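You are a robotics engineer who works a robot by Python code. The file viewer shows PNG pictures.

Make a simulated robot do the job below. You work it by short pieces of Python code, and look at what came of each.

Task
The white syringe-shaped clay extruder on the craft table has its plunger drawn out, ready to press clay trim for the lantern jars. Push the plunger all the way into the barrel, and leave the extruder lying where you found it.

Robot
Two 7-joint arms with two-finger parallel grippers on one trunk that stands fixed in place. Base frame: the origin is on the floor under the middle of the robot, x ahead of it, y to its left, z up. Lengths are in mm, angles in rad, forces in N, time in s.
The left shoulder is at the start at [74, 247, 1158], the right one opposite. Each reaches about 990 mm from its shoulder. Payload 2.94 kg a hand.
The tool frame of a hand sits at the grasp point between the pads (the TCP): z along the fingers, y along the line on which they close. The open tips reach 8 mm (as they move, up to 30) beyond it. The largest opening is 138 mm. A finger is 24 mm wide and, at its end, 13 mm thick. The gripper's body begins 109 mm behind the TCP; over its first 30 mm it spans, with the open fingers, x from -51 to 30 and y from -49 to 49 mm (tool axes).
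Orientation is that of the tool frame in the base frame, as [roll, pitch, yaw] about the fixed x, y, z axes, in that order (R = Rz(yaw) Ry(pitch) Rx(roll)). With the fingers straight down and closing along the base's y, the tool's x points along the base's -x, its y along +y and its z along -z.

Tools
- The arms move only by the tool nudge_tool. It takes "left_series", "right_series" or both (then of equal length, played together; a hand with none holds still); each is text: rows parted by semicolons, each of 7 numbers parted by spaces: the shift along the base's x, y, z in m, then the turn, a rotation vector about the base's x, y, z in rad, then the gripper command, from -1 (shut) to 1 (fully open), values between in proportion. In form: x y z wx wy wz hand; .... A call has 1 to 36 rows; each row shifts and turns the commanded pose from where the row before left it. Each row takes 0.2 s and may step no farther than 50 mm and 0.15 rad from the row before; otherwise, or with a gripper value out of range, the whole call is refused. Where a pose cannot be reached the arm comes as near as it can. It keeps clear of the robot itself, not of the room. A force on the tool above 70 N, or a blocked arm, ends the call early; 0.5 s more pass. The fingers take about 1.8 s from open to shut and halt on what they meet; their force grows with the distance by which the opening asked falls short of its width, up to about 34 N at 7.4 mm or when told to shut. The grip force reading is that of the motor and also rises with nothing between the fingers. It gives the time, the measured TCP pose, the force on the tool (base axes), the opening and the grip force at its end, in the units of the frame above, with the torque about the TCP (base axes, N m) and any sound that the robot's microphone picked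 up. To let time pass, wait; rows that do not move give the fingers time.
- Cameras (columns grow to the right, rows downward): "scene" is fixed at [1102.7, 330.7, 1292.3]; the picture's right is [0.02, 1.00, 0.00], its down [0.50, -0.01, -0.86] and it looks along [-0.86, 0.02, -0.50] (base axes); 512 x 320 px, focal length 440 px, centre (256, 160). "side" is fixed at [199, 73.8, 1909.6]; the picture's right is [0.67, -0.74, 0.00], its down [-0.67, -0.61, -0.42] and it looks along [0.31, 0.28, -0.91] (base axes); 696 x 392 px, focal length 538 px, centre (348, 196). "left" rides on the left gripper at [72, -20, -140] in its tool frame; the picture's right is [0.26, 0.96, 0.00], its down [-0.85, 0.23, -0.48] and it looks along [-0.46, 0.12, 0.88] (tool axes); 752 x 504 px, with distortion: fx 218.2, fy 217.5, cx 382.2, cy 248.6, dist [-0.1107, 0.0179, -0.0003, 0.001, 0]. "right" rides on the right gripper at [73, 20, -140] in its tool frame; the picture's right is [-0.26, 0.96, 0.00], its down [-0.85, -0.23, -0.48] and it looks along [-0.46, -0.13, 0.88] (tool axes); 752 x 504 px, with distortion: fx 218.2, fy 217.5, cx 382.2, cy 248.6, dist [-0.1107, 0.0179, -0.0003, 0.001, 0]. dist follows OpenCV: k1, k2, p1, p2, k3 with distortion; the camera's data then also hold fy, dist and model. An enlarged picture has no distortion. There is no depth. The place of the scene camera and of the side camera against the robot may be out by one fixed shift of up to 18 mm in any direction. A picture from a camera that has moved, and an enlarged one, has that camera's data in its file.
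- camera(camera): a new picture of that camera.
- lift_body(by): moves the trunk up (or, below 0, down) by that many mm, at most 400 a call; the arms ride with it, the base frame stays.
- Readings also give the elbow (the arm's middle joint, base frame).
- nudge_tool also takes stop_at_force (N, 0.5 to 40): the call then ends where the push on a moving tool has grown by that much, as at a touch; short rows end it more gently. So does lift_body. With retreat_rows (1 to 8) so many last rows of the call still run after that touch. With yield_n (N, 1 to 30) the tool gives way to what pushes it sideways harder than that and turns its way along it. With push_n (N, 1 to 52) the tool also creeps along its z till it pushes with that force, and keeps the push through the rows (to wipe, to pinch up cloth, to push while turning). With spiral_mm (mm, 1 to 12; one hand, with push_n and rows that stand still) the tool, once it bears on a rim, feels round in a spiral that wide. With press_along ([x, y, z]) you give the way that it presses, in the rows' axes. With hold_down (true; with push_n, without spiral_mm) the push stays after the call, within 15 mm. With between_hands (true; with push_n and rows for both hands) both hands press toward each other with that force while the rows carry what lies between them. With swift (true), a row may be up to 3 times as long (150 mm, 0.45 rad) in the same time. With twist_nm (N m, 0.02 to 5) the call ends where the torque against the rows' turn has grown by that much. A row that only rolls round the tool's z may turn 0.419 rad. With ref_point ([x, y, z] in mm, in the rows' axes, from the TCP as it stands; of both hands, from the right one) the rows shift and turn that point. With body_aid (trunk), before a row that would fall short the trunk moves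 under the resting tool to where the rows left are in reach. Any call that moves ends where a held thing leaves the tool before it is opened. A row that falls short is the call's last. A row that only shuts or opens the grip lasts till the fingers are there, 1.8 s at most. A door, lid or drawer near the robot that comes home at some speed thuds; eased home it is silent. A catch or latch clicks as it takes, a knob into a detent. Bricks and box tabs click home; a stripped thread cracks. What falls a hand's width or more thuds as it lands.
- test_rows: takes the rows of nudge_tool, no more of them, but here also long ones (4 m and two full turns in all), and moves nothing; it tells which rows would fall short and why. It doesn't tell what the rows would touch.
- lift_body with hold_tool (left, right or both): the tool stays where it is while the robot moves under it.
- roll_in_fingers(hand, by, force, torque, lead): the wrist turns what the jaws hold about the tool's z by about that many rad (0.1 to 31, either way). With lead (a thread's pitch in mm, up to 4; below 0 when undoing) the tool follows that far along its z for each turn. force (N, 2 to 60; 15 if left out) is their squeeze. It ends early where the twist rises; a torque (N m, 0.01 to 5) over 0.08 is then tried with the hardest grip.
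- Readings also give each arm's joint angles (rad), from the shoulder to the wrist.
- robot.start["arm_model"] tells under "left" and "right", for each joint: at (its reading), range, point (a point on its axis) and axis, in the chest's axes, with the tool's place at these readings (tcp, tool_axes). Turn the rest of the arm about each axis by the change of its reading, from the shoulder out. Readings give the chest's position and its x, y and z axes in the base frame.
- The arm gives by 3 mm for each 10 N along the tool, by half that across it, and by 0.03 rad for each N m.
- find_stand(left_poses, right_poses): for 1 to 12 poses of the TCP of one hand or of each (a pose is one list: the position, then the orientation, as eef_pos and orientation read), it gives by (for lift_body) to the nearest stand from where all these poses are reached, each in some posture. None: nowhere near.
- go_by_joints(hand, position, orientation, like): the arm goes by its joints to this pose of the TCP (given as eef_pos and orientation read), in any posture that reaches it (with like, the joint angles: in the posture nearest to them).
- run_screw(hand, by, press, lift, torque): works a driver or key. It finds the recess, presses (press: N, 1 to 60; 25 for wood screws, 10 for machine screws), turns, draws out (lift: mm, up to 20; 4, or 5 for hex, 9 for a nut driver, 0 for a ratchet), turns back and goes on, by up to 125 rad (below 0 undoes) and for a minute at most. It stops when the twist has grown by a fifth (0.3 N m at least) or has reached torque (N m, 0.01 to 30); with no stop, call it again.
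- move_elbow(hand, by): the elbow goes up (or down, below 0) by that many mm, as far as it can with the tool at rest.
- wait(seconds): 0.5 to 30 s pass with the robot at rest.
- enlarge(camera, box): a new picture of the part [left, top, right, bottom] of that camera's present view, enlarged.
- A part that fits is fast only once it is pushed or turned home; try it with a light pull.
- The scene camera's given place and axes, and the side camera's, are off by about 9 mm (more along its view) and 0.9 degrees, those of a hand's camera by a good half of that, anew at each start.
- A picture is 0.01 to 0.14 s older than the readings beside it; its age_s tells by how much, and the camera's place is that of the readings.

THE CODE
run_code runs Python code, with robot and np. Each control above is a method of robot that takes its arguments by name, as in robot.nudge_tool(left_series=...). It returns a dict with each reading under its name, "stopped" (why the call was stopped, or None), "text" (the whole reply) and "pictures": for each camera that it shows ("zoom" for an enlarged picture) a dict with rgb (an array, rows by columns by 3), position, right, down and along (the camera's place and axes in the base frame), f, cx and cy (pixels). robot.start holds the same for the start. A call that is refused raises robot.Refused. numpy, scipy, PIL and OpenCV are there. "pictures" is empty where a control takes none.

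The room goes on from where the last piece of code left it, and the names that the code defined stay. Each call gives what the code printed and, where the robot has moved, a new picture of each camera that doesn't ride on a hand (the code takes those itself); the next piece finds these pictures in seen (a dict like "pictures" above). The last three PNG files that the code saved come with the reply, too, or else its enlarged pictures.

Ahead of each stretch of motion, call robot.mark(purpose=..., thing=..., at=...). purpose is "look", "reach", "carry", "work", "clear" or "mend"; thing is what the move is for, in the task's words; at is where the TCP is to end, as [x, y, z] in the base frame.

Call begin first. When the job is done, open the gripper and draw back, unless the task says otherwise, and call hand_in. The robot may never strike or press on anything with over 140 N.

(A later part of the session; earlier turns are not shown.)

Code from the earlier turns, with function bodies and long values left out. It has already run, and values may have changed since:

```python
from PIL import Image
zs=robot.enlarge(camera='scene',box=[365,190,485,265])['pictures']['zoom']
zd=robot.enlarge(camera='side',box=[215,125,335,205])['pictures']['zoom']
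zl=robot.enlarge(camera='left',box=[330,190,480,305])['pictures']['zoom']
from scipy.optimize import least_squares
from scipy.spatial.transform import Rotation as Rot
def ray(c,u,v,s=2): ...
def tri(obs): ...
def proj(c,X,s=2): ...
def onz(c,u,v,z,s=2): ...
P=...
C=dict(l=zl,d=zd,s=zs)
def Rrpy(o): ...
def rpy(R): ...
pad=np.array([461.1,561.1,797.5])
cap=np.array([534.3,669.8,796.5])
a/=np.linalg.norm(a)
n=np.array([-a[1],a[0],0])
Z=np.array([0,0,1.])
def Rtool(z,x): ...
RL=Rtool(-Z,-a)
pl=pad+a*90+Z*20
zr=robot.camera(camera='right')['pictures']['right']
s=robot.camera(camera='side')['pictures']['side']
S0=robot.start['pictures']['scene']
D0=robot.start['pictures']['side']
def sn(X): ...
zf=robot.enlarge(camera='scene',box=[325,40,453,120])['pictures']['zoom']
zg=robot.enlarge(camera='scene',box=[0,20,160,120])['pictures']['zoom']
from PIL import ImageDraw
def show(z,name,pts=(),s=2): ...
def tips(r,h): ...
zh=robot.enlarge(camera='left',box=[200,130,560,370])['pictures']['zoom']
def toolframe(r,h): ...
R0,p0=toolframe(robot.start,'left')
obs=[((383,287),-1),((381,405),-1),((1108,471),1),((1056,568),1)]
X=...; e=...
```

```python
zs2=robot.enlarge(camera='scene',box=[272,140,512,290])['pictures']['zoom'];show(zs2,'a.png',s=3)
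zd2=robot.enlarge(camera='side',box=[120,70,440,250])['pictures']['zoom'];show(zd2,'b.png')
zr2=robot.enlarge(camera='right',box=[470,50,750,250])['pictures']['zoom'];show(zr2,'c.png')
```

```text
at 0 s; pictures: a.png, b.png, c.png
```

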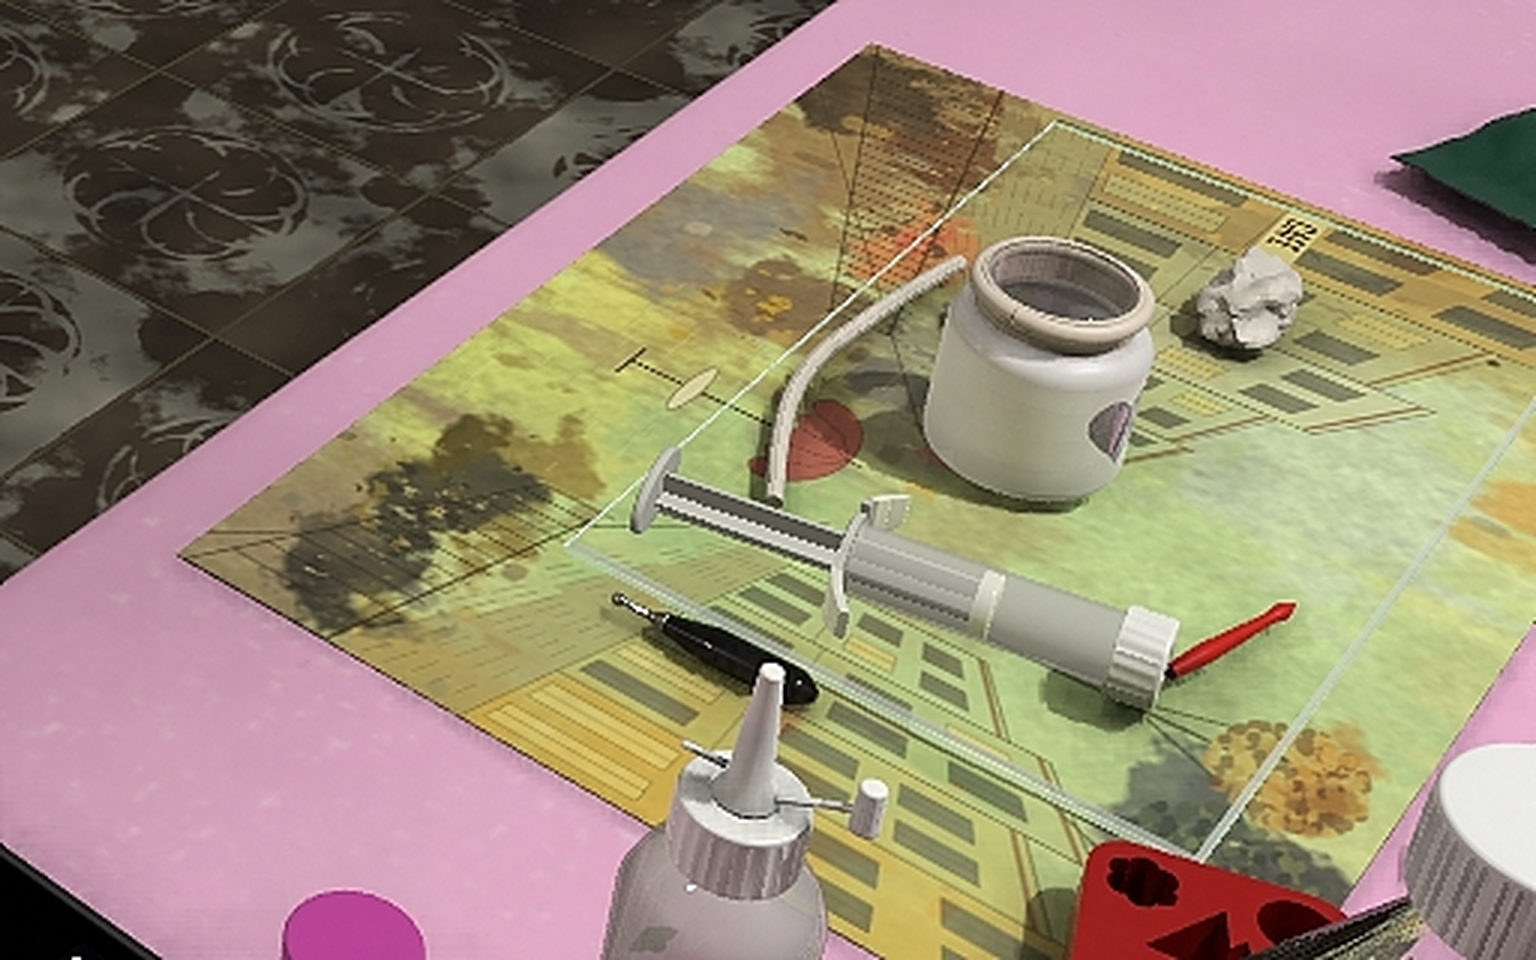

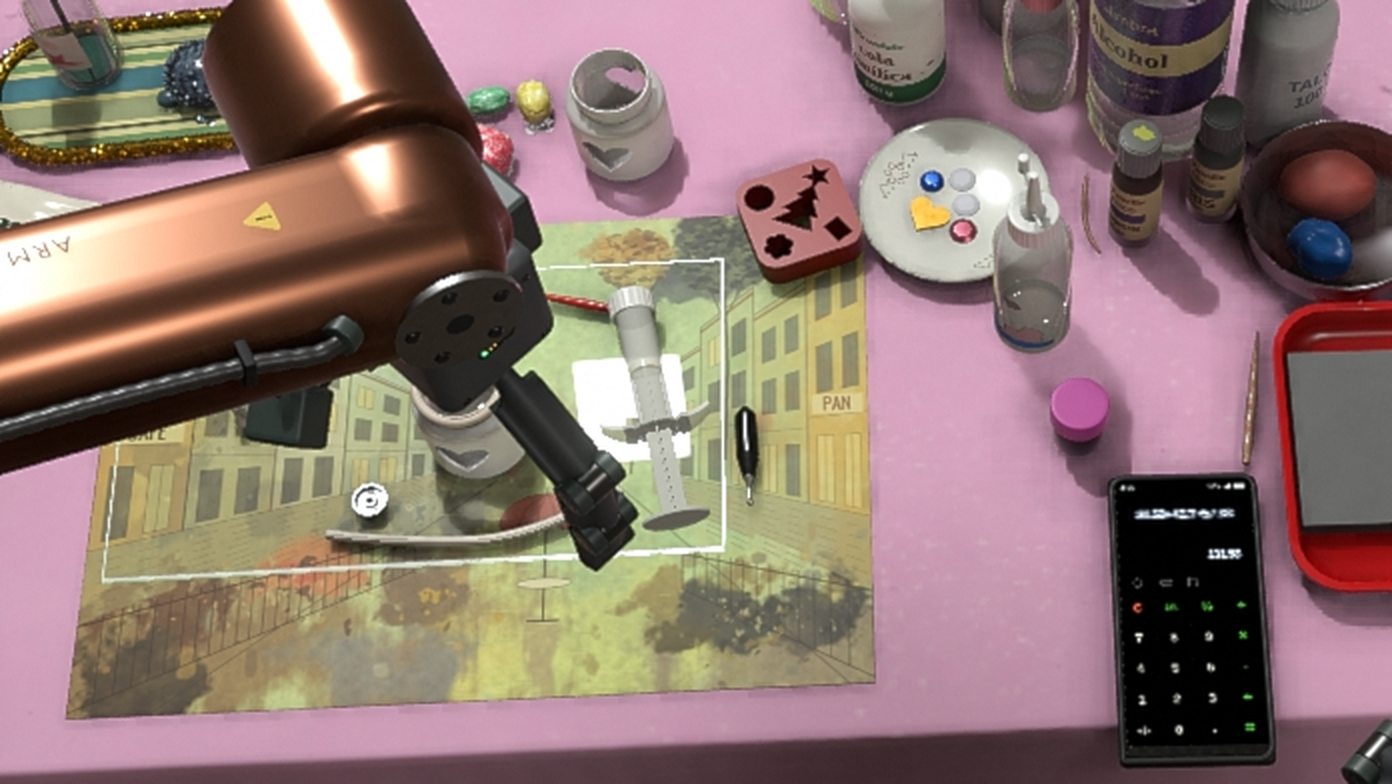

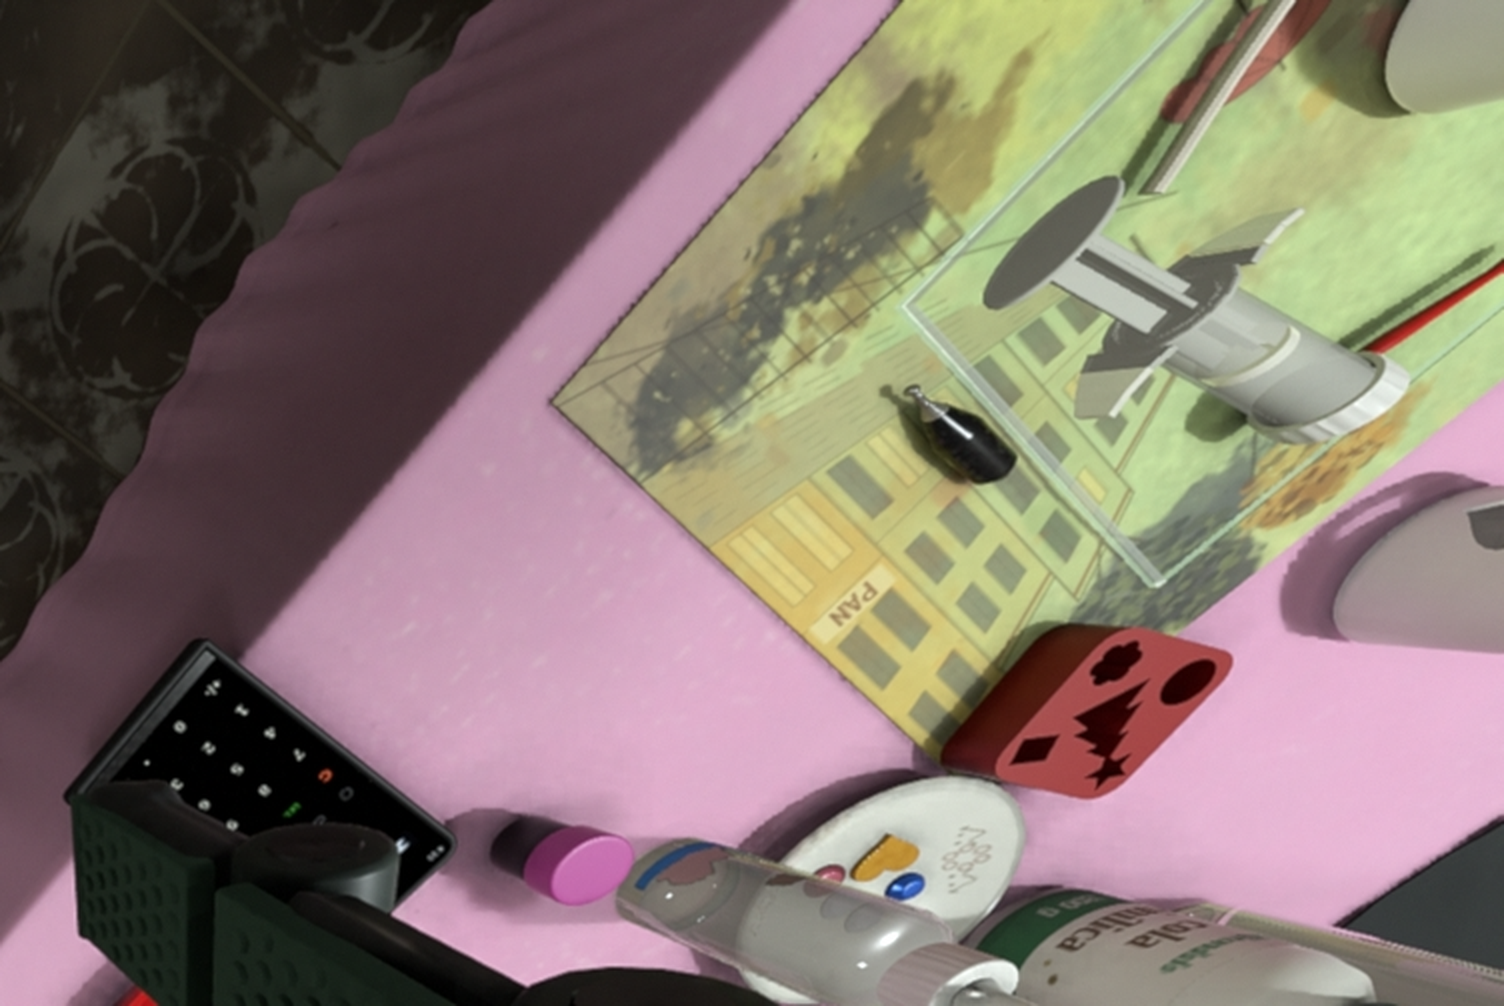

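```python
for z,nm in ((zs,'scene'),(zs2,'scene'),(zf,'scene'),(zg,'scene'),(S0,'scene'),(zd,'side'),(zd2,'side'),(D0,'side'),(zl,'left'),(zh,'left'),(zr2,'right')): z['name']=nm
OB={ # world points: (picture,u,v,scale)
'matA':[(zs2,178,555,3),(zd2,876,683,2),(zh,401,334,2),(zr2,551,402,2)],
'matB':[(zs2,873,42,3),(zd2,66,719,2)],
'plA':[(zs2,567,543,3),(zd,808,694,2),(zl,279,294,2),(zr2,904,307,2)],
'plB':[(zd,806,44,2),(zl,709,905,2),(zr2,1161,585,2)],
'plC':[(zs2,1055,123,3),(zd2,104,579,2)],
'ball':[(zl,286,432,2),(zd,867,591,2),(zs,31,373,2),(zr2,912,392,2)],
'redtip':[(zl,1128,663,2),(zs,935,381,2)],
'clayend':[(zl,606,318,2),(zs,238,241,2),(zr2,1153,189,2)],
'clayend2':[(zh,1120,189,2),(zs2,964,261,3),(zd2,327,535,2)],
'pad':[(zl,409,311,2),(zd,701,628,2),(zs,76,226,2),(zr2,1051,241,2)],
'piston':[(zl,714,628,2),(zd,631,290,2),(zs,520,378,2)],
'cap':[(zl,828,745,2),(zd,602,148,2),(zs,728,450,2)],
'wingL':[(zl,736,445,2),(zd,531,428,2),(zs,418,250,2)],
'wingR':[(zl,511,618,2),(zd,773,378,2),(zs,328,405,2)],
'T':[(zs2,631,360,3),(zd2,542,621,2),(zh,794,216,2)],
'oval':[(zs2,692,389,3),(zd2,544,583,2),(zh,820,264,2)],
'blue':[(zd2,932,181,2),(zh,693,797,2),(zr2,905,886,2)],
'flower':[(zd2,778,246,2),(zh,780,708,2),(zr2,1117,663,2),(zs2,1144,882,3)],
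'pot':[(zd2,1079,403,2),(zh,390,694,2),(zr2,586,869,2),(S0,981,858,3)],
'jar':[(zl,1130,413,2),(zs2,1064,283,3)],
}
Rr0,pr0=toolframe(robot.start,'right')
# finger tip corners: (picture,u,v,scale, tool R, tool p, sign x, sign y, half opening, tip key)
FO=[(zh,383,287,2,R0,p0,1,-1,68.9,'open'),(zh,381,405,2,R0,p0,-1,-1,68.9,'open'),(zh,1108,471,2,R0,p0,1,1,68.9,'open'),(zh,1056,568,2,R0,p0,-1,1,68.9,'open'),
(zf,157,550,2,R0,p0,-1,-1,68.9,'open'),(zf,787,551,2,R0,p0,-1,1,68.9,'open'),(zf,748,507,2,R0,p0,1,1,68.9,'open'),
(zg,177,505,2,Rr0,pr0,-1,-1,68.9,'open'),(zg,220,463,2,Rr0,pr0,1,-1,68.9,'open'),(zg,793,502,2,Rr0,pr0,-1,1,68.9,'open'),
(zr2,73,798,2,Rr0,pr0,1,1,68.9,'open'),(zr2,80,932,2,Rr0,pr0,-1,1,68.9,'open')]
cams=['scene','side','left','right']
def corr(c,e):
    B=np.stack([c['right'],c['down'],c['along']],1)
    B2=B@Rot.from_rotvec(e[3:]).as_matrix()
    o=dict(c);o['position']=np.array(c['position'])+B@e[:3];o['right'],o['down'],o['along']=B2.T;return o
def BA():
    keys=list(OB);tk=sorted({f[-1] for f in FO})
    X0=[tri(OB[k])[0] for k in keys]
    def unpack(x):
        E={c:x[6*i:6*i+6] for i,c in enumerate(cams)}
        X={k:x[24+3*i:27+3*i] for i,k in enumerate(keys)}
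        o=24+3*len(keys)
        return E,X,x[o],dict(zip(tk,x[o+1:]))
    def res(x):
        E,X,hw,tz=unpack(x);r=[]
        def rr(c,u,v,s,p,sig):
            cc=corr(c,E[c['name']]);dist=(p-cc['position'])@cc['along']
            return (proj(cc,p,s)-[u,v])/s/c['f']*dist/sig
        for k in keys:
            for c,u,v,s in OB[k]: r+=list(rr(c,u,v,s,X[k],1.0 if k in('piston','cap','wingL','wingR','jar') else .5))
        for c,u,v,s,R,p,sx,sy,w,t in FO: r+=list(rr(c,u,v,s,p+R@np.array([sx*hw,sy*w,tz[t]]),.7))
        for c in cams:
            sp,sr=(12,.012) if c in('scene','side') else (4,.008)
            r+=list(E[c][:3]/sp)+list(E[c][3:]/sr)
        r.append((hw-11.5)/1)
        r.append((X['matA'][2]-X['matB'][2])/.5);r.append((X['matA'][2]-X['T'][2])/.5)
        r.append((X['plA'][2]-X['plB'][2])/.7);r.append((X['plA'][2]-X['plC'][2])/.7)
        return np.array(r)
    x0=np.concatenate([np.zeros(24),np.ravel(X0),[11.5],np.zeros(len(tk))])
    s=least_squares(res,x0,loss='soft_l1',x_scale='jac')
    E,X,hw,tz=unpack(s.x)
    cov=np.linalg.inv(s.jac.T@s.jac);sd=np.sqrt(np.diag(cov))
    print('rms',np.sqrt(np.mean(s.fun**2)),'max',np.abs(s.fun).max(),'hw',hw,tz,sd[-len(tk):])
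    for c in cams: print(c,E[c][:3].round(1),np.degrees(E[c][3:]).round(2))
    for i,k in enumerate(keys): print(k,X[k].round(1),sd[24+3*i:27+3*i].round(1))
    return E,X,tz
E,XW,tz=BA()
print(np.linalg.norm(XW['cap']-XW['pad']))
```

```text
rms 0.6995620070778811 max 2.8947186990632954 hw 11.775278430743564 {'open': np.float64(-0.4951713029325285)} [3.69699952]
scene [-1.7  9.9 -9.8] [-0.8   0.47 -0.25]
side [ 2.6  0.9 -0.3] [ 0.33 -0.5   0.03]
left [6.1 8.4 1.4] [-0.54 -0.83 -0.23]
right [0.8 5.4 2.3] [ 0.26 -0.19 -0.45]
matA [487.3 428.4 768.2] [1.1 0.7 3.8]
matB [188.5 726.9 768.4] [1.8 1.4 3.9]
plA [488.  540.5 771.5] [1.1 0.7 3.8]
plB [614.9 669.8 772.1] [1.4 1.2 4. ]
plC [252.3 773.  771.2] [1.8 1.5 3.9]
ball [516.1 548.2 774.8] [1.1 0.8 3.8]
redtip [522.3 736.3 775.3] [1.3 1.1 3.9]
clayend [473.5 604.2 775.5] [1.2 0.8 3.9]
clayend2 [349.2 703.2 775.5] [1.4 1.1 3.9]
pad [479.1 566.2 784.7] [1.1 0.8 3.8]
piston [531.7 643.8 785.6] [1.3 1.1 3.9]
cap [554.3 677.4 785.7] [1.4 1.2 4. ]
wingL [489.7 635.6 784.9] [1.3 1.1 4. ]
wingR [539.1 601.8 785.4] [1.4 1.  4. ]
T [393.5 583.1 768.4] [1.2 0.7 3.8]
oval [409.3 598.6 768.5] [1.2 0.8 3.9]
blue [732.2 616.2 774.4] [1.5 1.4 4.1]
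flower [636.2 644.2 788.3] [1.2 1.1 3.9]
pot [666.9 446.1 804.5] [1.2 1.1 4.1]
jar [444.9 687.6 831.6] [1.4 1.2 3.9]
134.2413538351995
at 0 s; pictures: none, as the robot has not moved
```

```python
pad=XW['pad'].copy();cap=XW['cap'].copy()
a=cap-pad;a[2]=0;a/=np.linalg.norm(a);n=np.array([-a[1],a[0],0]);print(np.degrees(np.arctan2(a[1],a[0])))
for k in XW: print(k,sn(XW[k]))
AM=robot.start['arm_model']
def fk(h,q,r):
    m=AM[h];T=np.eye(4);pts=[]
    for i in range(7):
        ax=np.array(m['axis'][i]);ax/=np.linalg.norm(ax);p=np.array(m['point'][i])
        pts.append(T[:3,:3]@p+T[:3,3])
        Ri=Rot.from_rotvec(ax*(q[i]-m['at'][i])).as_matrix();Ti=np.eye(4);Ti[:3,:3]=Ri;Ti[:3,3]=p-Ri@p;T=T@Ti
    Cc=np.array(r['chest axes']).T;c0=np.array(r['chest position'])
    R=Cc@T[:3,:3]@np.array(m['tool_axes']).T;p=Cc@(T[:3,:3]@np.array(m['tcp'])+T[:3,3])+c0
    return R,p,[Cc@x+c0 for x in pts]
def ikpath(h,q,r,poses):
    q=np.array(q,float);rg=np.array(AM[h]['range'])
    for R,p in poses:
        q0=q.copy()
        def f(x):
            Rx,px,_=fk(h,x,r)
            return np.r_[(px-p),300*Rot.from_matrix(Rx@R.T).as_rotvec(),2*(x-q0)]
        s=least_squares(f,np.clip(q,rg[:,0]+.02,rg[:,1]-.02),bounds=(rg[:,0]+.01,rg[:,1]-.01));q=s.x
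    return q,np.linalg.norm(s.fun[:6])
def interp(Ra,pa,Rb,pb,N):
    w=Rot.from_matrix(Rb@Ra.T).as_rotvec()
    return [(Rot.from_rotvec(w*t).as_matrix()@Ra,pa+(pb-pa)*t) for t in np.arange(1,N+1)/N]
def rows(Ra,pa,poses,g):
    out=[];g=np.broadcast_to(g,(len(poses),))
    for (R,p),gi in zip(poses,g):
        w=Rot.from_matrix(R@Ra.T).as_rotvec();d=(p-pa)/1000
        out.append(' '.join('%.5f'%v for v in (*d,*w))+' %.3f'%gi);Ra,pa=R,p
    return '; '.join(out)
st=robot.start
for W,yaw in (((500,470,900),56),((510,430,900),56),((510,430,900),70),((520,400,920),70)):
  W=np.array(W,float);aw=np.array([np.cos(np.radians(yaw)),np.sin(np.radians(yaw)),0]);nw=np.cross(Z,aw)
  for th in (0,20,35):
    for roll in (0,45,90,135,180):
        t=np.radians(th);z=aw*np.cos(t)-Z*np.sin(t);dn=-(aw*np.sin(t)+Z*np.cos(t))
        x=dn*np.cos(np.radians(roll))+nw*np.sin(np.radians(roll));R=Rtool(z,x)
        pA=W-aw*(88+30)-z*28;pB=W-aw*35-z*28
        ps=interp(Rr0,pr0,R,pA,8)
        q,e=ikpath('right',st['right_joint angles'],st,ps)
        q2,e2=ikpath('right',q,st,interp(R,pA,R,pB,2))
        _,_,pts=fk('right',q,st)
        print(W,yaw,th,roll,'turn %.2f'%np.linalg.norm(Rot.from_matrix(R@Rr0.T).as_rotvec()),q2.round(2),'err %.1f %.1f'%(e,e2),pts[3].round(0),pts[5].round(0))
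```

```text
30.2 784.9]
wingR [ 63.1 -29.8 785.4]
T [-33.9  80.4 768.4]
oval [-12.3  76.1 768.5]
blue [ 183.2 -181.7  774.4]
flower [152.6 -86.4 788.3]
pot [   5.7 -222.8  804.5]
jar [ 81.4  96.3 831.6]
[500. 470. 900.] 56 0 0 turn 1.79 [ 2.42 -0.39 -2.01  1.52 -2.85  1.16 -0.48] err 52.0 59.7 [ 256.   74. 1293.] [246. 154. 950.]
[500. 470. 900.] 56 0 45 turn 1.58 [ 0.32 -0.38 -0.71  1.39 -2.7   0.25 -2.93] err 0.0 0.0 [  80. -136.  794.] [275. 136. 900.]
[500. 470. 900.] 56 0 90 turn 1.66 [ 0.37 -0.34 -0.74  1.42 -2.85  0.27 -1.92] err 0.0 0.0 [ 105. -152.  791.] [275. 136. 900.]
[500. 470. 900.] 56 0 135 turn 1.99 [ 0.37 -0.34 -0.74  1.42 -2.85  0.27 -1.13] err 0.0 0.0 [ 105. -152.  791.] [275. 136. 900.]
[500. 470. 900.] 56 0 180 turn 2.47 [ 0.37 -0.34 -0.73  1.42 -2.85  0.27 -0.35] err 0.0 0.0 [ 106. -152.  791.] [275. 136. 900.]
[500. 470. 900.] 56 20 0 turn 1.52 [ 2.58 -0.39 -2.1   1.51 -2.85  0.79 -0.3 ] err 6.1 4.0 [ 202.   85. 1334.] [279. 154. 999.]
[500. 470. 900.] 56 20 45 turn 1.23 [ 2.58 -0.39 -2.1   1.51 -2.85  0.79  0.48] err 6.1 4.0 [ 202.   85. 1334.] [278. 154. 999.]
[500. 470. 900.] 56 20 90 turn 1.34 [ 2.59 -0.39 -2.1   1.51 -2.85  0.79  1.27] err 6.1 4.0 [ 202.   85. 1334.] [279. 154. 999.]
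[500. 470. 900.] 56 20 135 turn 1.78 [ 2.59 -0.39 -2.1   1.51 -2.85  0.79  2.05] err 6.1 4.0 [ 202.   85. 1334.] [279. 154. 999.]
[500. 470. 900.] 56 20 180 turn 2.35 [ 2.59 -0.39 -2.1   1.51 -2.85  0.79  2.84] err 6.3 4.0 [ 207.   82. 1335.] [278. 154. 999.]
[500. 470. 900.] 56 35 0 turn 1.34 [ 1.8  -0.02 -1.44  1.39 -2.42  0.82 -1.93] err 0.0 0.0 [ 437. -123. 1180.] [ 303.  179. 1063.]
[500. 470. 900.] 56 35 45 turn 0.98 [ 1.67 -0.02 -1.33  1.4  -2.47  0.9  -1.28] err 0.0 0.0 [ 439. -137. 1133.] [ 303.  179. 1063.]
[500. 470. 900.] 56 35 90 turn 1.12 [ 1.56 -0.04 -1.23  1.4  -2.53  0.96 -0.61] err 0.0 0.0 [ 434. -145. 1089.] [ 303.  179. 1064.]
[500. 470. 900.] 56 35 135 turn 1.64 [ 1.46 -0.06 -1.15  1.41 -2.58  1.01  0.07] err 0.0 0.0 [ 424. -150. 1050.] [ 304.  179. 1064.]
[500. 470. 900.] 56 35 180 turn 2.29 [ 1.37 -0.09 -1.07  1.42 -2.64  1.05  0.76] err 0.0 0.0 [ 411. -152. 1016.] [ 304.  179. 1064.]
[510. 430. 900.] 56 0 0 turn 1.79 [ 2.46 -0.39 -2.07  1.62 -2.85  1.23 -0.37] err 54.3 60.1 [ 253.   75. 1296.] [250. 119. 948.]
[510. 430. 900.] 56 0 45 turn 1.58 [ 0.37 -0.23 -0.74  1.53 -2.8   0.31 -2.67] err 0.0 0.0 [ 114. -188.  785.] [285.  96. 900.]
[510. 430. 900.] 56 0 90 turn 1.66 [ 0.39 -0.22 -0.75  1.54 -2.85  0.32 -1.81] err 0.0 0.0 [ 126. -196.  785.] [285.  96. 900.]
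[510. 430. 900.] 56 0 135 turn 1.99 [ 0.39 -0.22 -0.75  1.54 -2.85  0.32 -1.02] err 0.0 0.0 [ 126. -196.  785.] [285.  96. 900.]
[510. 430. 900.] 56 0 180 turn 2.47 [ 0.39 -0.23 -0.74  1.53 -2.83  0.31 -0.27] err 0.0 0.0 [ 119. -192.  785.] [285.  96. 900.]
[510. 430. 900.] 56 20 0 turn 1.52 [ 2.65 -0.39 -2.14  1.62 -2.85  0.85 -0.2 ] err 16.9 15.9 [ 195.   86. 1339.] [278. 121. 999.]
[510. 430. 900.] 56 20 45 turn 1.23 [ 2.25 -0.1  -1.9   1.64 -2.85  0.86 -0.04] err 20.2 16.3 [ 62. -89. 812.] [307.  95. 984.]
[510. 430. 900.] 56 20 90 turn 1.34 [ 2.23 -0.09 -1.89  1.64 -2.85  0.86  0.72] err 20.2 16.3 [ 63. -89. 812.] [307.  95. 984.]
[510. 430. 900.] 56 20 135 turn 1.78 [ 2.2  -0.08 -1.87  1.64 -2.85  0.87  1.46] err 20.2 16.3 [ 63. -89. 812.] [307.  95. 984.]
[510. 430. 900.] 56 20 180 turn 2.35 [ 2.18 -0.06 -1.85  1.64 -2.85  0.87  2.21] err 20.1 16.3 [ 63. -89. 812.] [307.  95. 984.]
[510. 430. 900.] 56 35 0 turn 1.34 [ 1.75  0.09 -1.43  1.52 -2.45  0.84 -1.92] err 0.0 0.0 [ 448. -165. 1173.] [ 313.  139. 1063.]
[510. 430. 900.] 56 35 45 turn 0.98 [ 1.62  0.08 -1.32  1.52 -2.49  0.92 -1.28] err 0.0 0.0 [ 448. -179. 1123.] [ 313.  139. 1063.]
[510. 430. 900.] 56 35 90 turn 1.12 [ 1.51  0.06 -1.22  1.53 -2.54  0.98 -0.63] err 0.0 0.0 [ 440. -187. 1078.] [ 313.  139. 1064.]
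[510. 430. 900.] 56 35 135 turn 1.64 [ 1.41  0.04 -1.13  1.54 -2.58  1.04  0.05] err 0.0 0.0 [ 429. -191. 1038.] [ 314.  139. 1064.]
[510. 430. 900.] 56 35 180 turn 2.29 [ 1.32  0.01 -1.06  1.54 -2.62  1.08  0.74] err 0.0 0.0 [ 415. -192. 1005.] [ 314.  139. 1064.]
[510. 430. 900.] 70 0 0 turn 1.91 [ 0.9   0.11 -1.03  1.5  -2.85  0.18 -2.69] err 0.0 0.0 [ 323. -296.  880.] [372.  51. 900.]
[510. 430. 900.] 70 0 45 turn 1.62 [ 0.9   0.11 -1.03  1.5  -2.85  0.18 -1.91] err 0.0 0.0 [ 323. -296.  881.] [372.  51. 900.]
[510. 430. 900.] 70 0 90 turn 1.60 [ 0.87  0.1  -1.01  1.47 -2.67  0.15 -1.34] err 0.0 0.0 [ 309. -292.  868.] [372.  51. 900.]
[510. 430. 900.] 70 0 135 turn 1.87 [ 0.81  0.06 -0.99  1.4  -2.25  0.11 -1.06] err 0.0 0.0 [ 279. -280.  844.] [372.  51. 900.]
[510. 430. 900.] 70 0 180 turn 2.31 [ 0.74  0.03 -0.97  1.37 -1.95  0.11 -0.65] err 0.0 0.0 [ 244. -263.  822.] [372.  51. 900.]
[510. 430. 900.] 70 20 0 turn 1.67 [ 1.5   0.22 -1.39  1.6  -2.78  0.5  -2.02] err 0.0 0.0 [ 444. -268. 1080.] [378.  67. 997.]
[510. 430. 900.] 70 20 45 turn 1.29 [ 1.32  0.2  -1.23  1.57 -2.63  0.53 -1.62] err 0.0 0.0 [ 420. -280. 1013.] [378.  67. 997.]
[510. 430. 900.] 70 20 90 turn 1.27 [ 1.17  0.15 -1.09  1.55 -2.55  0.58 -1.12] err 0.0 0.0 [ 391. -280.  959.] [378.  67. 997.]
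[510. 430. 900.] 70 20 135 turn 1.62 [ 1.05  0.1  -0.98  1.54 -2.51  0.63 -0.53] err 0.0 0.0 [ 364. -273.  920.] [378.  67. 998.]
[510. 430. 900.] 70 20 180 turn 2.17 [ 0.98  0.06 -0.91  1.53 -2.5   0.67  0.13] err 0.0 0.0 [ 343. -265.  896.] [378.  67. 998.]
[510. 430. 900.] 70 35 0 turn 1.51 [ 1.65  0.18 -1.41  1.44 -2.17  0.58 -2.45] err 0.0 0.0 [ 455. -234. 1141.] [ 390.  100. 1063.]
[510. 430. 900.] 70 35 45 turn 1.05 [ 1.52  0.16 -1.27  1.44 -2.2   0.68 -1.81] err 0.0 0.0 [ 448. -243. 1093.] [ 390.  100. 1063.]
[510. 430. 900.] 70 35 90 turn 1.02 [ 1.43  0.14 -1.18  1.44 -2.24  0.75 -1.12] err 0.0 0.0 [ 439. -246. 1057.] [ 390.  100. 1064.]
[510. 430. 900.] 70 35 135 turn 1.45 [ 1.37  0.12 -1.11  1.45 -2.27  0.8  -0.39] err 0.0 0.0 [ 431. -245. 1034.] [ 390.  100. 1064.]
[510. 430. 900.] 70 35 180 turn 2.08 [ 1.34  0.11 -1.08  1.45 -2.28  0.83  0.36] err 0.0 0.0 [ 426. -245. 1021.] [ 390.  100. 1064.]
[520. 400. 920.] 70 0 0 turn 1.91 [ 0.93  0.21 -1.03  1.6  -2.85  0.21 -2.61] err 0.0 0.0 [ 337. -327.  902.] [382.  21. 920.]
[520. 400. 920.] 70 0 45 turn 1.62 [ 0.93  0.21 -1.03  1.6  -2.85  0.21 -1.83] err 0.0 0.0 [ 337. -327.  902.] [382.  21. 920.]
[520. 400. 920.] 70 0 90 turn 1.60 [ 0.88  0.18 -0.99  1.55 -2.58  0.17 -1.39] err 0.0 0.0 [ 317. -320.  881.] [382.  21. 920.]
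[520. 400. 920.] 70 0 135 turn 1.87 [ 0.8   0.13 -0.95  1.49 -2.2   0.16 -1.08] err 0.0 0.0 [ 285. -306.  852.] [382.  21. 920.]
[520. 400. 920.] 70 0 180 turn 2.31 [ 0.71  0.07 -0.89  1.46 -1.99  0.21 -0.62] err 0.0 0.0 [ 252. -288.  828.] [382.  21. 920.]
[520. 400. 920.] 70 20 0 turn 1.67 [ 1.5   0.31 -1.36  1.67 -2.71  0.5  -2.09] err 0.0 0.0 [ 443. -301. 1091.] [ 388.   37. 1017.]
[520. 400. 920.] 70 20 45 turn 1.29 [ 1.32  0.28 -1.2   1.64 -2.55  0.54 -1.67] err 0.0 0.0 [ 421. -311. 1025.] [ 388.   37. 1017.]
[520. 400. 920.] 70 20 90 turn 1.27 [ 1.17  0.23 -1.06  1.62 -2.48  0.6  -1.15] err 0.0 0.0 [ 395. -309.  972.] [ 388.   37. 1017.]
[520. 400. 920.] 70 20 135 turn 1.62 [ 1.07  0.18 -0.96  1.61 -2.45  0.66 -0.54] err 0.0 0.0 [ 372. -302.  935.] [ 388.   37. 1018.]
[520. 400. 920.] 70 20 180 turn 2.17 [ 1.    0.15 -0.9   1.61 -2.44  0.7   0.14] err 0.0 0.0 [ 355. -294.  913.] [ 388.   37. 1018.]
[520. 400. 920.] 70 35 0 turn 1.51 [ 1.64  0.27 -1.37  1.52 -2.12  0.6  -2.51] err 0.0 0.0 [ 454. -268. 1149.] [ 400.   70. 1083.]
[520. 400. 920.] 70 35 45 turn 1.05 [ 1.51  0.25 -1.24  1.52 -2.16  0.71 -1.85] err 0.0 0.0 [ 448. -275. 1102.] [ 400.   70. 1083.]
[520. 400. 920.] 70 35 90 turn 1.02 [ 1.43  0.23 -1.15  1.52 -2.19  0.78 -1.14] err 0.0 0.0 [ 441. -276. 1069.] [ 400.   70. 1083.]
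[520. 400. 920.] 70 35 135 turn 1.45 [ 1.38  0.21 -1.1   1.52 -2.21  0.82 -0.4 ] err 0.0 0.0 [ 435. -275. 1049.] [ 400.   70. 1084.]
[520. 400. 920.] 70 35 180 turn 2.08 [ 1.36  0.2  -1.08  1.52 -2.22  0.84  0.36] err 0.0 0.0 [ 432. -275. 1040.] [ 400.   70. 1084.]
at 0 s; pictures: none, as the robot has not moved
```

```python
def ease(N):
    t=np.arange(1,N+1)/N;return t*t*(3-2*t)
def path(Ra,pa,Rb,pb,N,via=None):
    w=Rot.from_matrix(Rb@Ra.T).as_rotvec();out=[]
    for t in ease(N):
        p=pa+(pb-pa)*t if via is None else (1-t)**2*pa+2*t*(1-t)*via+t*t*pb
        out.append((Rot.from_rotvec(w*t).as_matrix()@Ra,p))
    return out
def gcmd(w): return 2*w/137.8-1
RL=Rtool(-Z,-a)
pre=pad+a*88;pre[2]=868
ps=path(R0,p0,RL,pre,11,via=np.array([500,625,955.]))
ser=rows(R0,p0,ps,gcmd(52))
t=robot.test_rows(left_series=ser);print(t['text'])
```

```text
every row is in reach
at 0 s; pictures: scene, side
```

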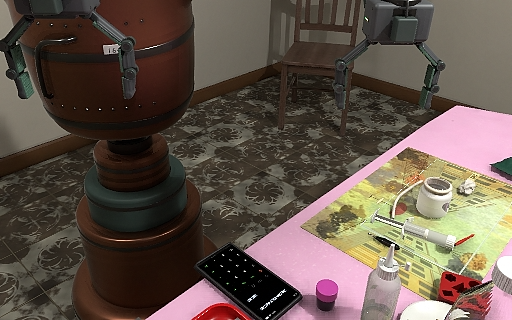

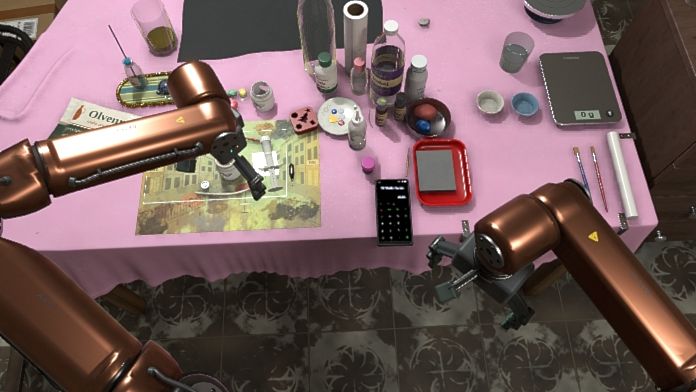

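```python
robot.mark(purpose='reach',thing='barrel of the clay extruder',at=[float(pre[0]),float(pre[1]),806.0])
r1=robot.nudge_tool(left_series=ser);print(r1['text'])
zl1=robot.enlarge(camera='left',box=[240,130,540,370])['pictures']['zoom'];zl1['name']='left';show(zl1,'a.png')
zs1=robot.enlarge(camera='scene',box=[345,165,505,265])['pictures']['zoom'];zs1['name']='scene';show(zs1,'b.png',s=3)
```

```text
t: 3.5
left_eef_pos: [529.5, 640.8, 869.1]
left_orientation: [-3.139, 0.0, -2.165]
left_force: [-0.4, 0.6, 0.5]
left_torque: [0.02, -0.03, -0.01]
left_grip_width: 52.7
left_finger_force: 0.1
left_joint angles: [0.853, 1.627, -0.922, 1.583, 1.688, -1.36, 1.162]
left_elbow: [177.0, 608.4, 1195.7]
right_eef_pos: [504.0, 82.8, 1033.7]
right_orientation: [-3.139, 0.0, -3.139]
right_force: [0.3, -0.4, 0.2]
right_torque: [0.02, -0.01, -0.01]
right_grip_width: 137.8
right_finger_force: 0.2
right_joint angles: [1.836, 0.518, -1.253, 1.428, -1.367, 1.653, -1.836]
right_elbow: [447.8, -260.9, 1255.5]
left joints allow a turn about the tool's z of: [4.014, -1.745]
trunk travel left (down, up): [-325.0, 409.0]
chest position: [36.8, 1.1, 1153.7]
chest axes: [[0.9947, -0.0001, -0.1028], [0.0, 1.0, -0.0007], [0.1028, 0.0007, 0.9947]]
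at 3 s; pictures: scene, side, a.png, b.png
```

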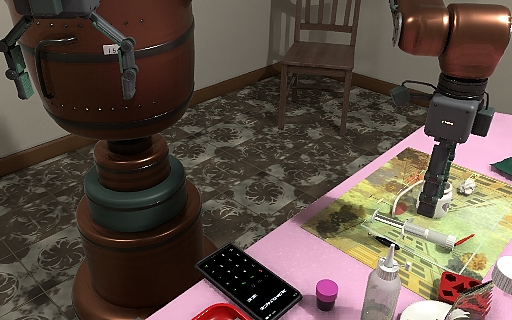

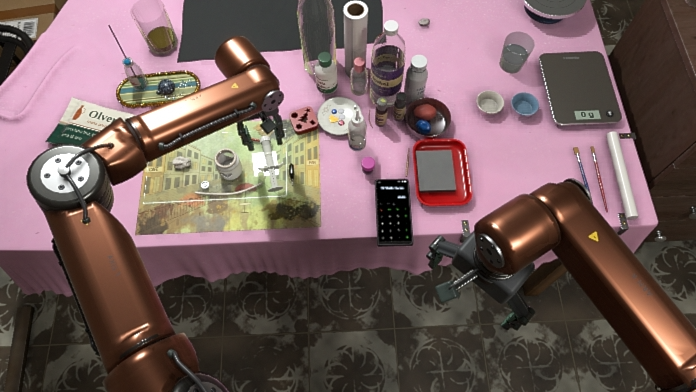

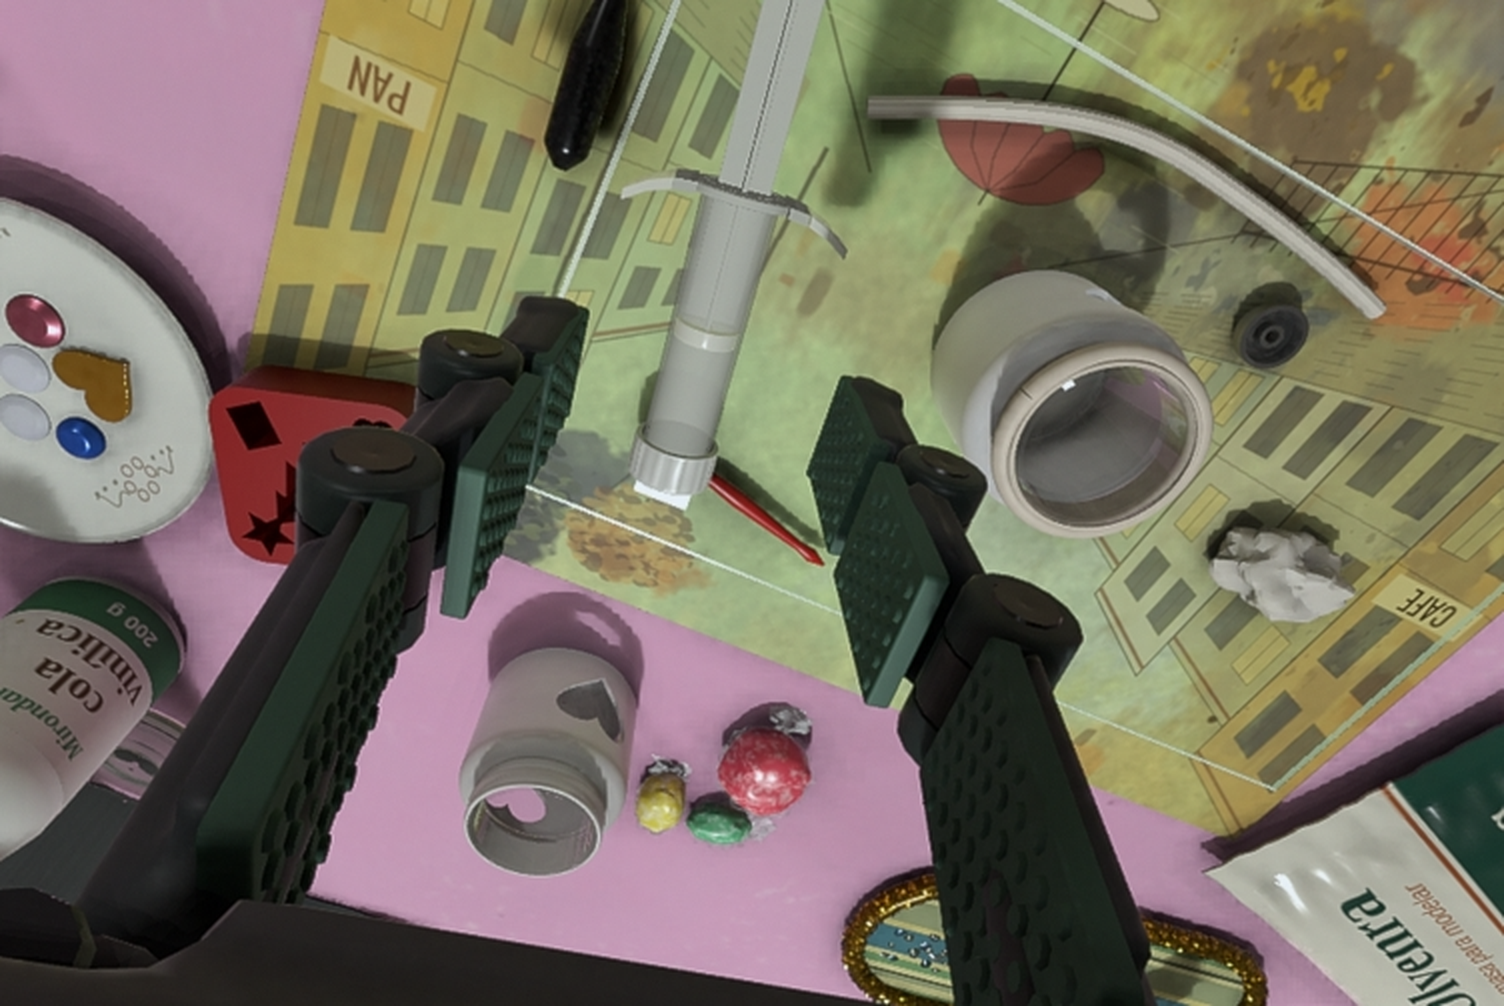

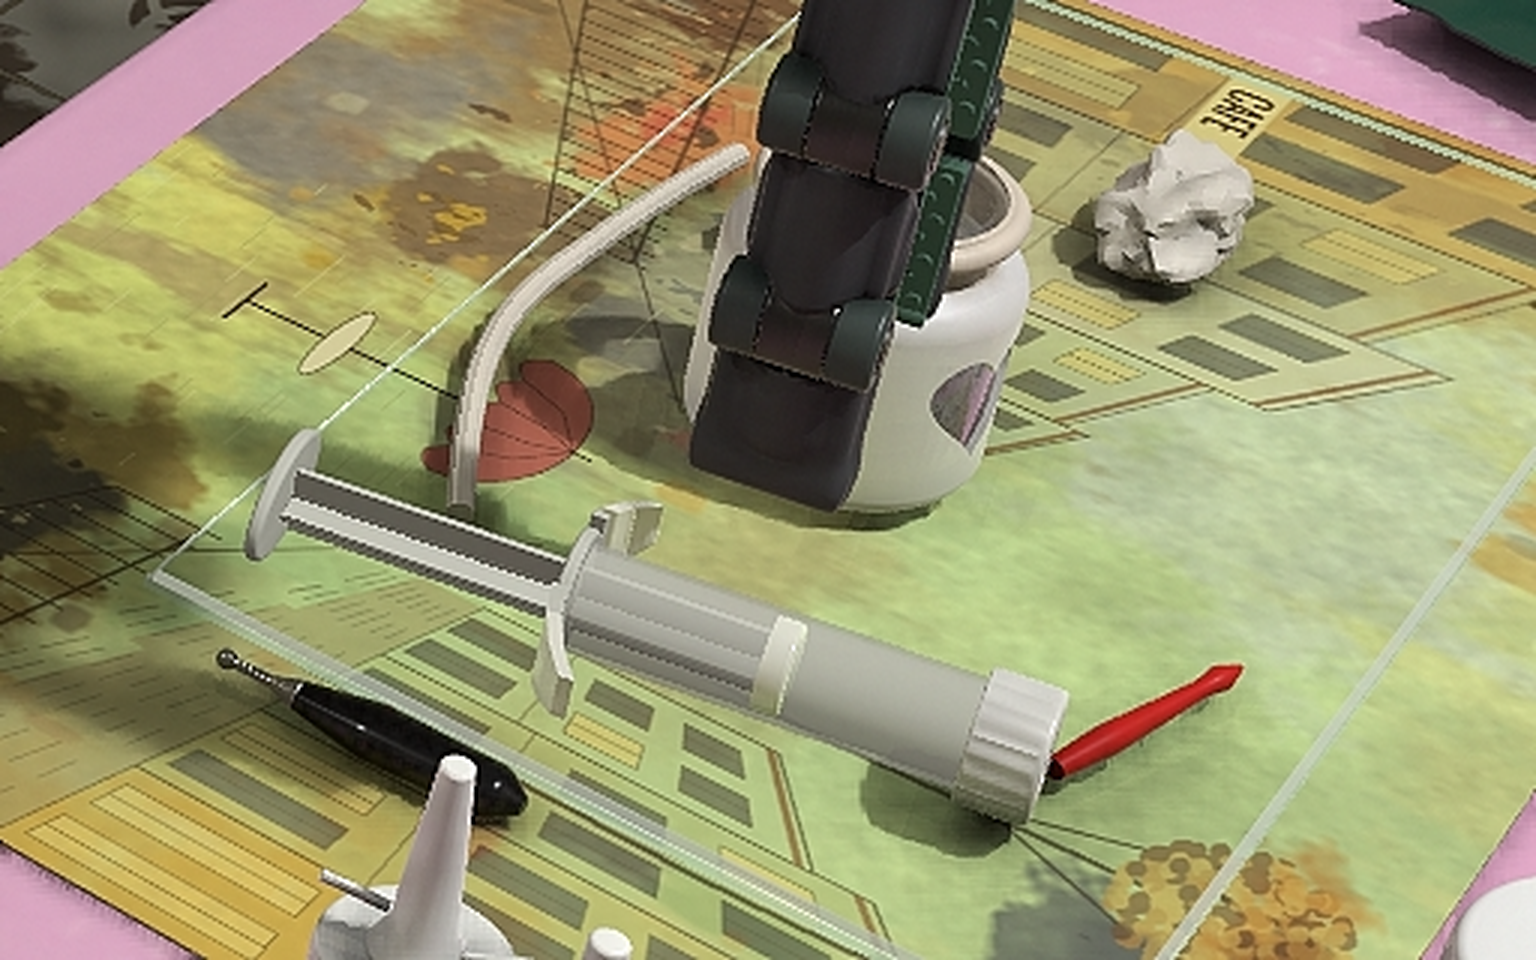

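```python
zl2=robot.enlarge(camera='left',box=[300,70,480,250])['pictures']['zoom'];zl2['name']='left';show(zl2,'a.png')
zd1=robot.enlarge(camera='side',box=[215,110,335,200])['pictures']['zoom'];zd1['name']='side';show(zd1,'b.png')
R1,p1=toolframe(r1,'left')
OB['redtip'].append((zl1,824,565,2));OB['clayend'].append((zl1,868,108,2));OB['clayend2'].append((zl1,1379,312,2))
OB['blue'].append((zl1,80,438,2));OB['jar'].append((zl1,1102,440,2));OB['piston'].append((zl1,704,332,2));OB['cap'].append((zl1,674,461,2))
OB['wingL'].append((zl1,844,250,2));OB['wingR'].append((zl1,623,193,2))
OB['plD']=[(zl1,1273,790,2),(zh,1497,378,2)]
FO+=[(zl1,588,309,2,R1,p1,1,-1,26.35,'w52'),(zl1,843,377,2,R1,p1,1,1,26.35,'w52'),(zl1,807,472,2,R1,p1,-1,1,26.35,'w52'),(zs1,898,321,3,R1,p1,-1,1,26.35,'w52')]
E,XW,tz=BA()
for k in XW: print(k,sn(XW[k]))
```

```text
rms 0.9746691723774428 max 7.275154087245866 hw 11.632206200571808 {'open': np.float64(-1.7725401308931867), 'w52': np.float64(21.00540488667368)} [3.6973475  4.16283846]
scene [  0.1   7.6 -11.7] [-0.9   0.39 -0.33]
side [ 3.3  1.9 -0.3] [ 0.44 -0.56 -0.05]
left [4.6 8.9 1.1] [-0.59 -0.45 -0.19]
right [1.1 5.9 3. ] [ 0.31 -0.03 -0.44]
matA [487.6 429.4 769.3] [0.7 0.5 3.8]
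matB [188.5 727.4 769.5] [1.  1.2 3.8]
plA [488.2 541.6 772.6] [0.6 0.5 3.8]
plB [614.9 671.2 773.3] [0.7 0.7 3.9]
plC [252.2 773.7 772.3] [1.  1.3 3.8]
ball [516.3 549.3 775.9] [0.6 0.5 3.8]
redtip [522.1 737.8 776.8] [0.5 0.7 3.8]
clayend [473.8 605.3 776.8] [0.5 0.4 3.8]
clayend2 [349.1 703.8 777.2] [0.6 0.7 3.8]
pad [479.3 567.2 785.9] [0.5 0.5 3.8]
piston [531.9 645.  786.9] [0.7 0.7 3.9]
cap [554.3 678.9 787.1] [0.7 0.8 3.9]
wingL [489.6 636.4 786.3] [0.7 0.8 3.9]
wingR [539.5 603.  786.9] [0.8 0.7 3.9]
T [393.7 584.  769.5] [0.6 0.5 3.8]
oval [409.5 599.5 769.7] [0.5 0.5 3.8]
blue [732.5 617.8 775.4] [1.  0.8 3.9]
flower [636.3 645.6 789.4] [0.5 0.6 3.8]
pot [667.4 447.6 804.5] [0.9 0.7 3.9]
jar [445.2 687.8 832.8] [0.8 1.  3.9]
plD [378.  903.2 773.2] [0.9 1.5 4. ]
matA [-108.5  -83.7  769.3]
matB [-29.3 331.  769.5]
plA [-15.2 -21.3 772.6]
plB [163.  -53.6 773.3]
plC [ 44.7 304.2 772.3]
ball [  6.9 -40.2 775.9]
redtip [166.2  60.6 776.8]
clayend [ 29.4  26.4 776.8]
clayend2 [ 41.2 184.8 777.2]
pad [9.000e-01 4.000e-01 7.859e+02]
piston [9.490e+01 4.000e-01 7.869e+02]
cap [135.5   0.9 787.1]
wingL [ 64.   30.6 786.3]
wingR [ 64.4 -29.4 786.9]
T [-33.1  80.7 769.5]
oval [-11.4  76.4 769.7]
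blue [ 184.7 -180.9  775.4]
flower [153.8 -85.7 789.4]
pot [   7.2 -222.4  804.5]
jar [ 81.7  96.3 832.8]
plD [222.5 272.6 773.2]
at 3 s; pictures: a.png, b.png
```

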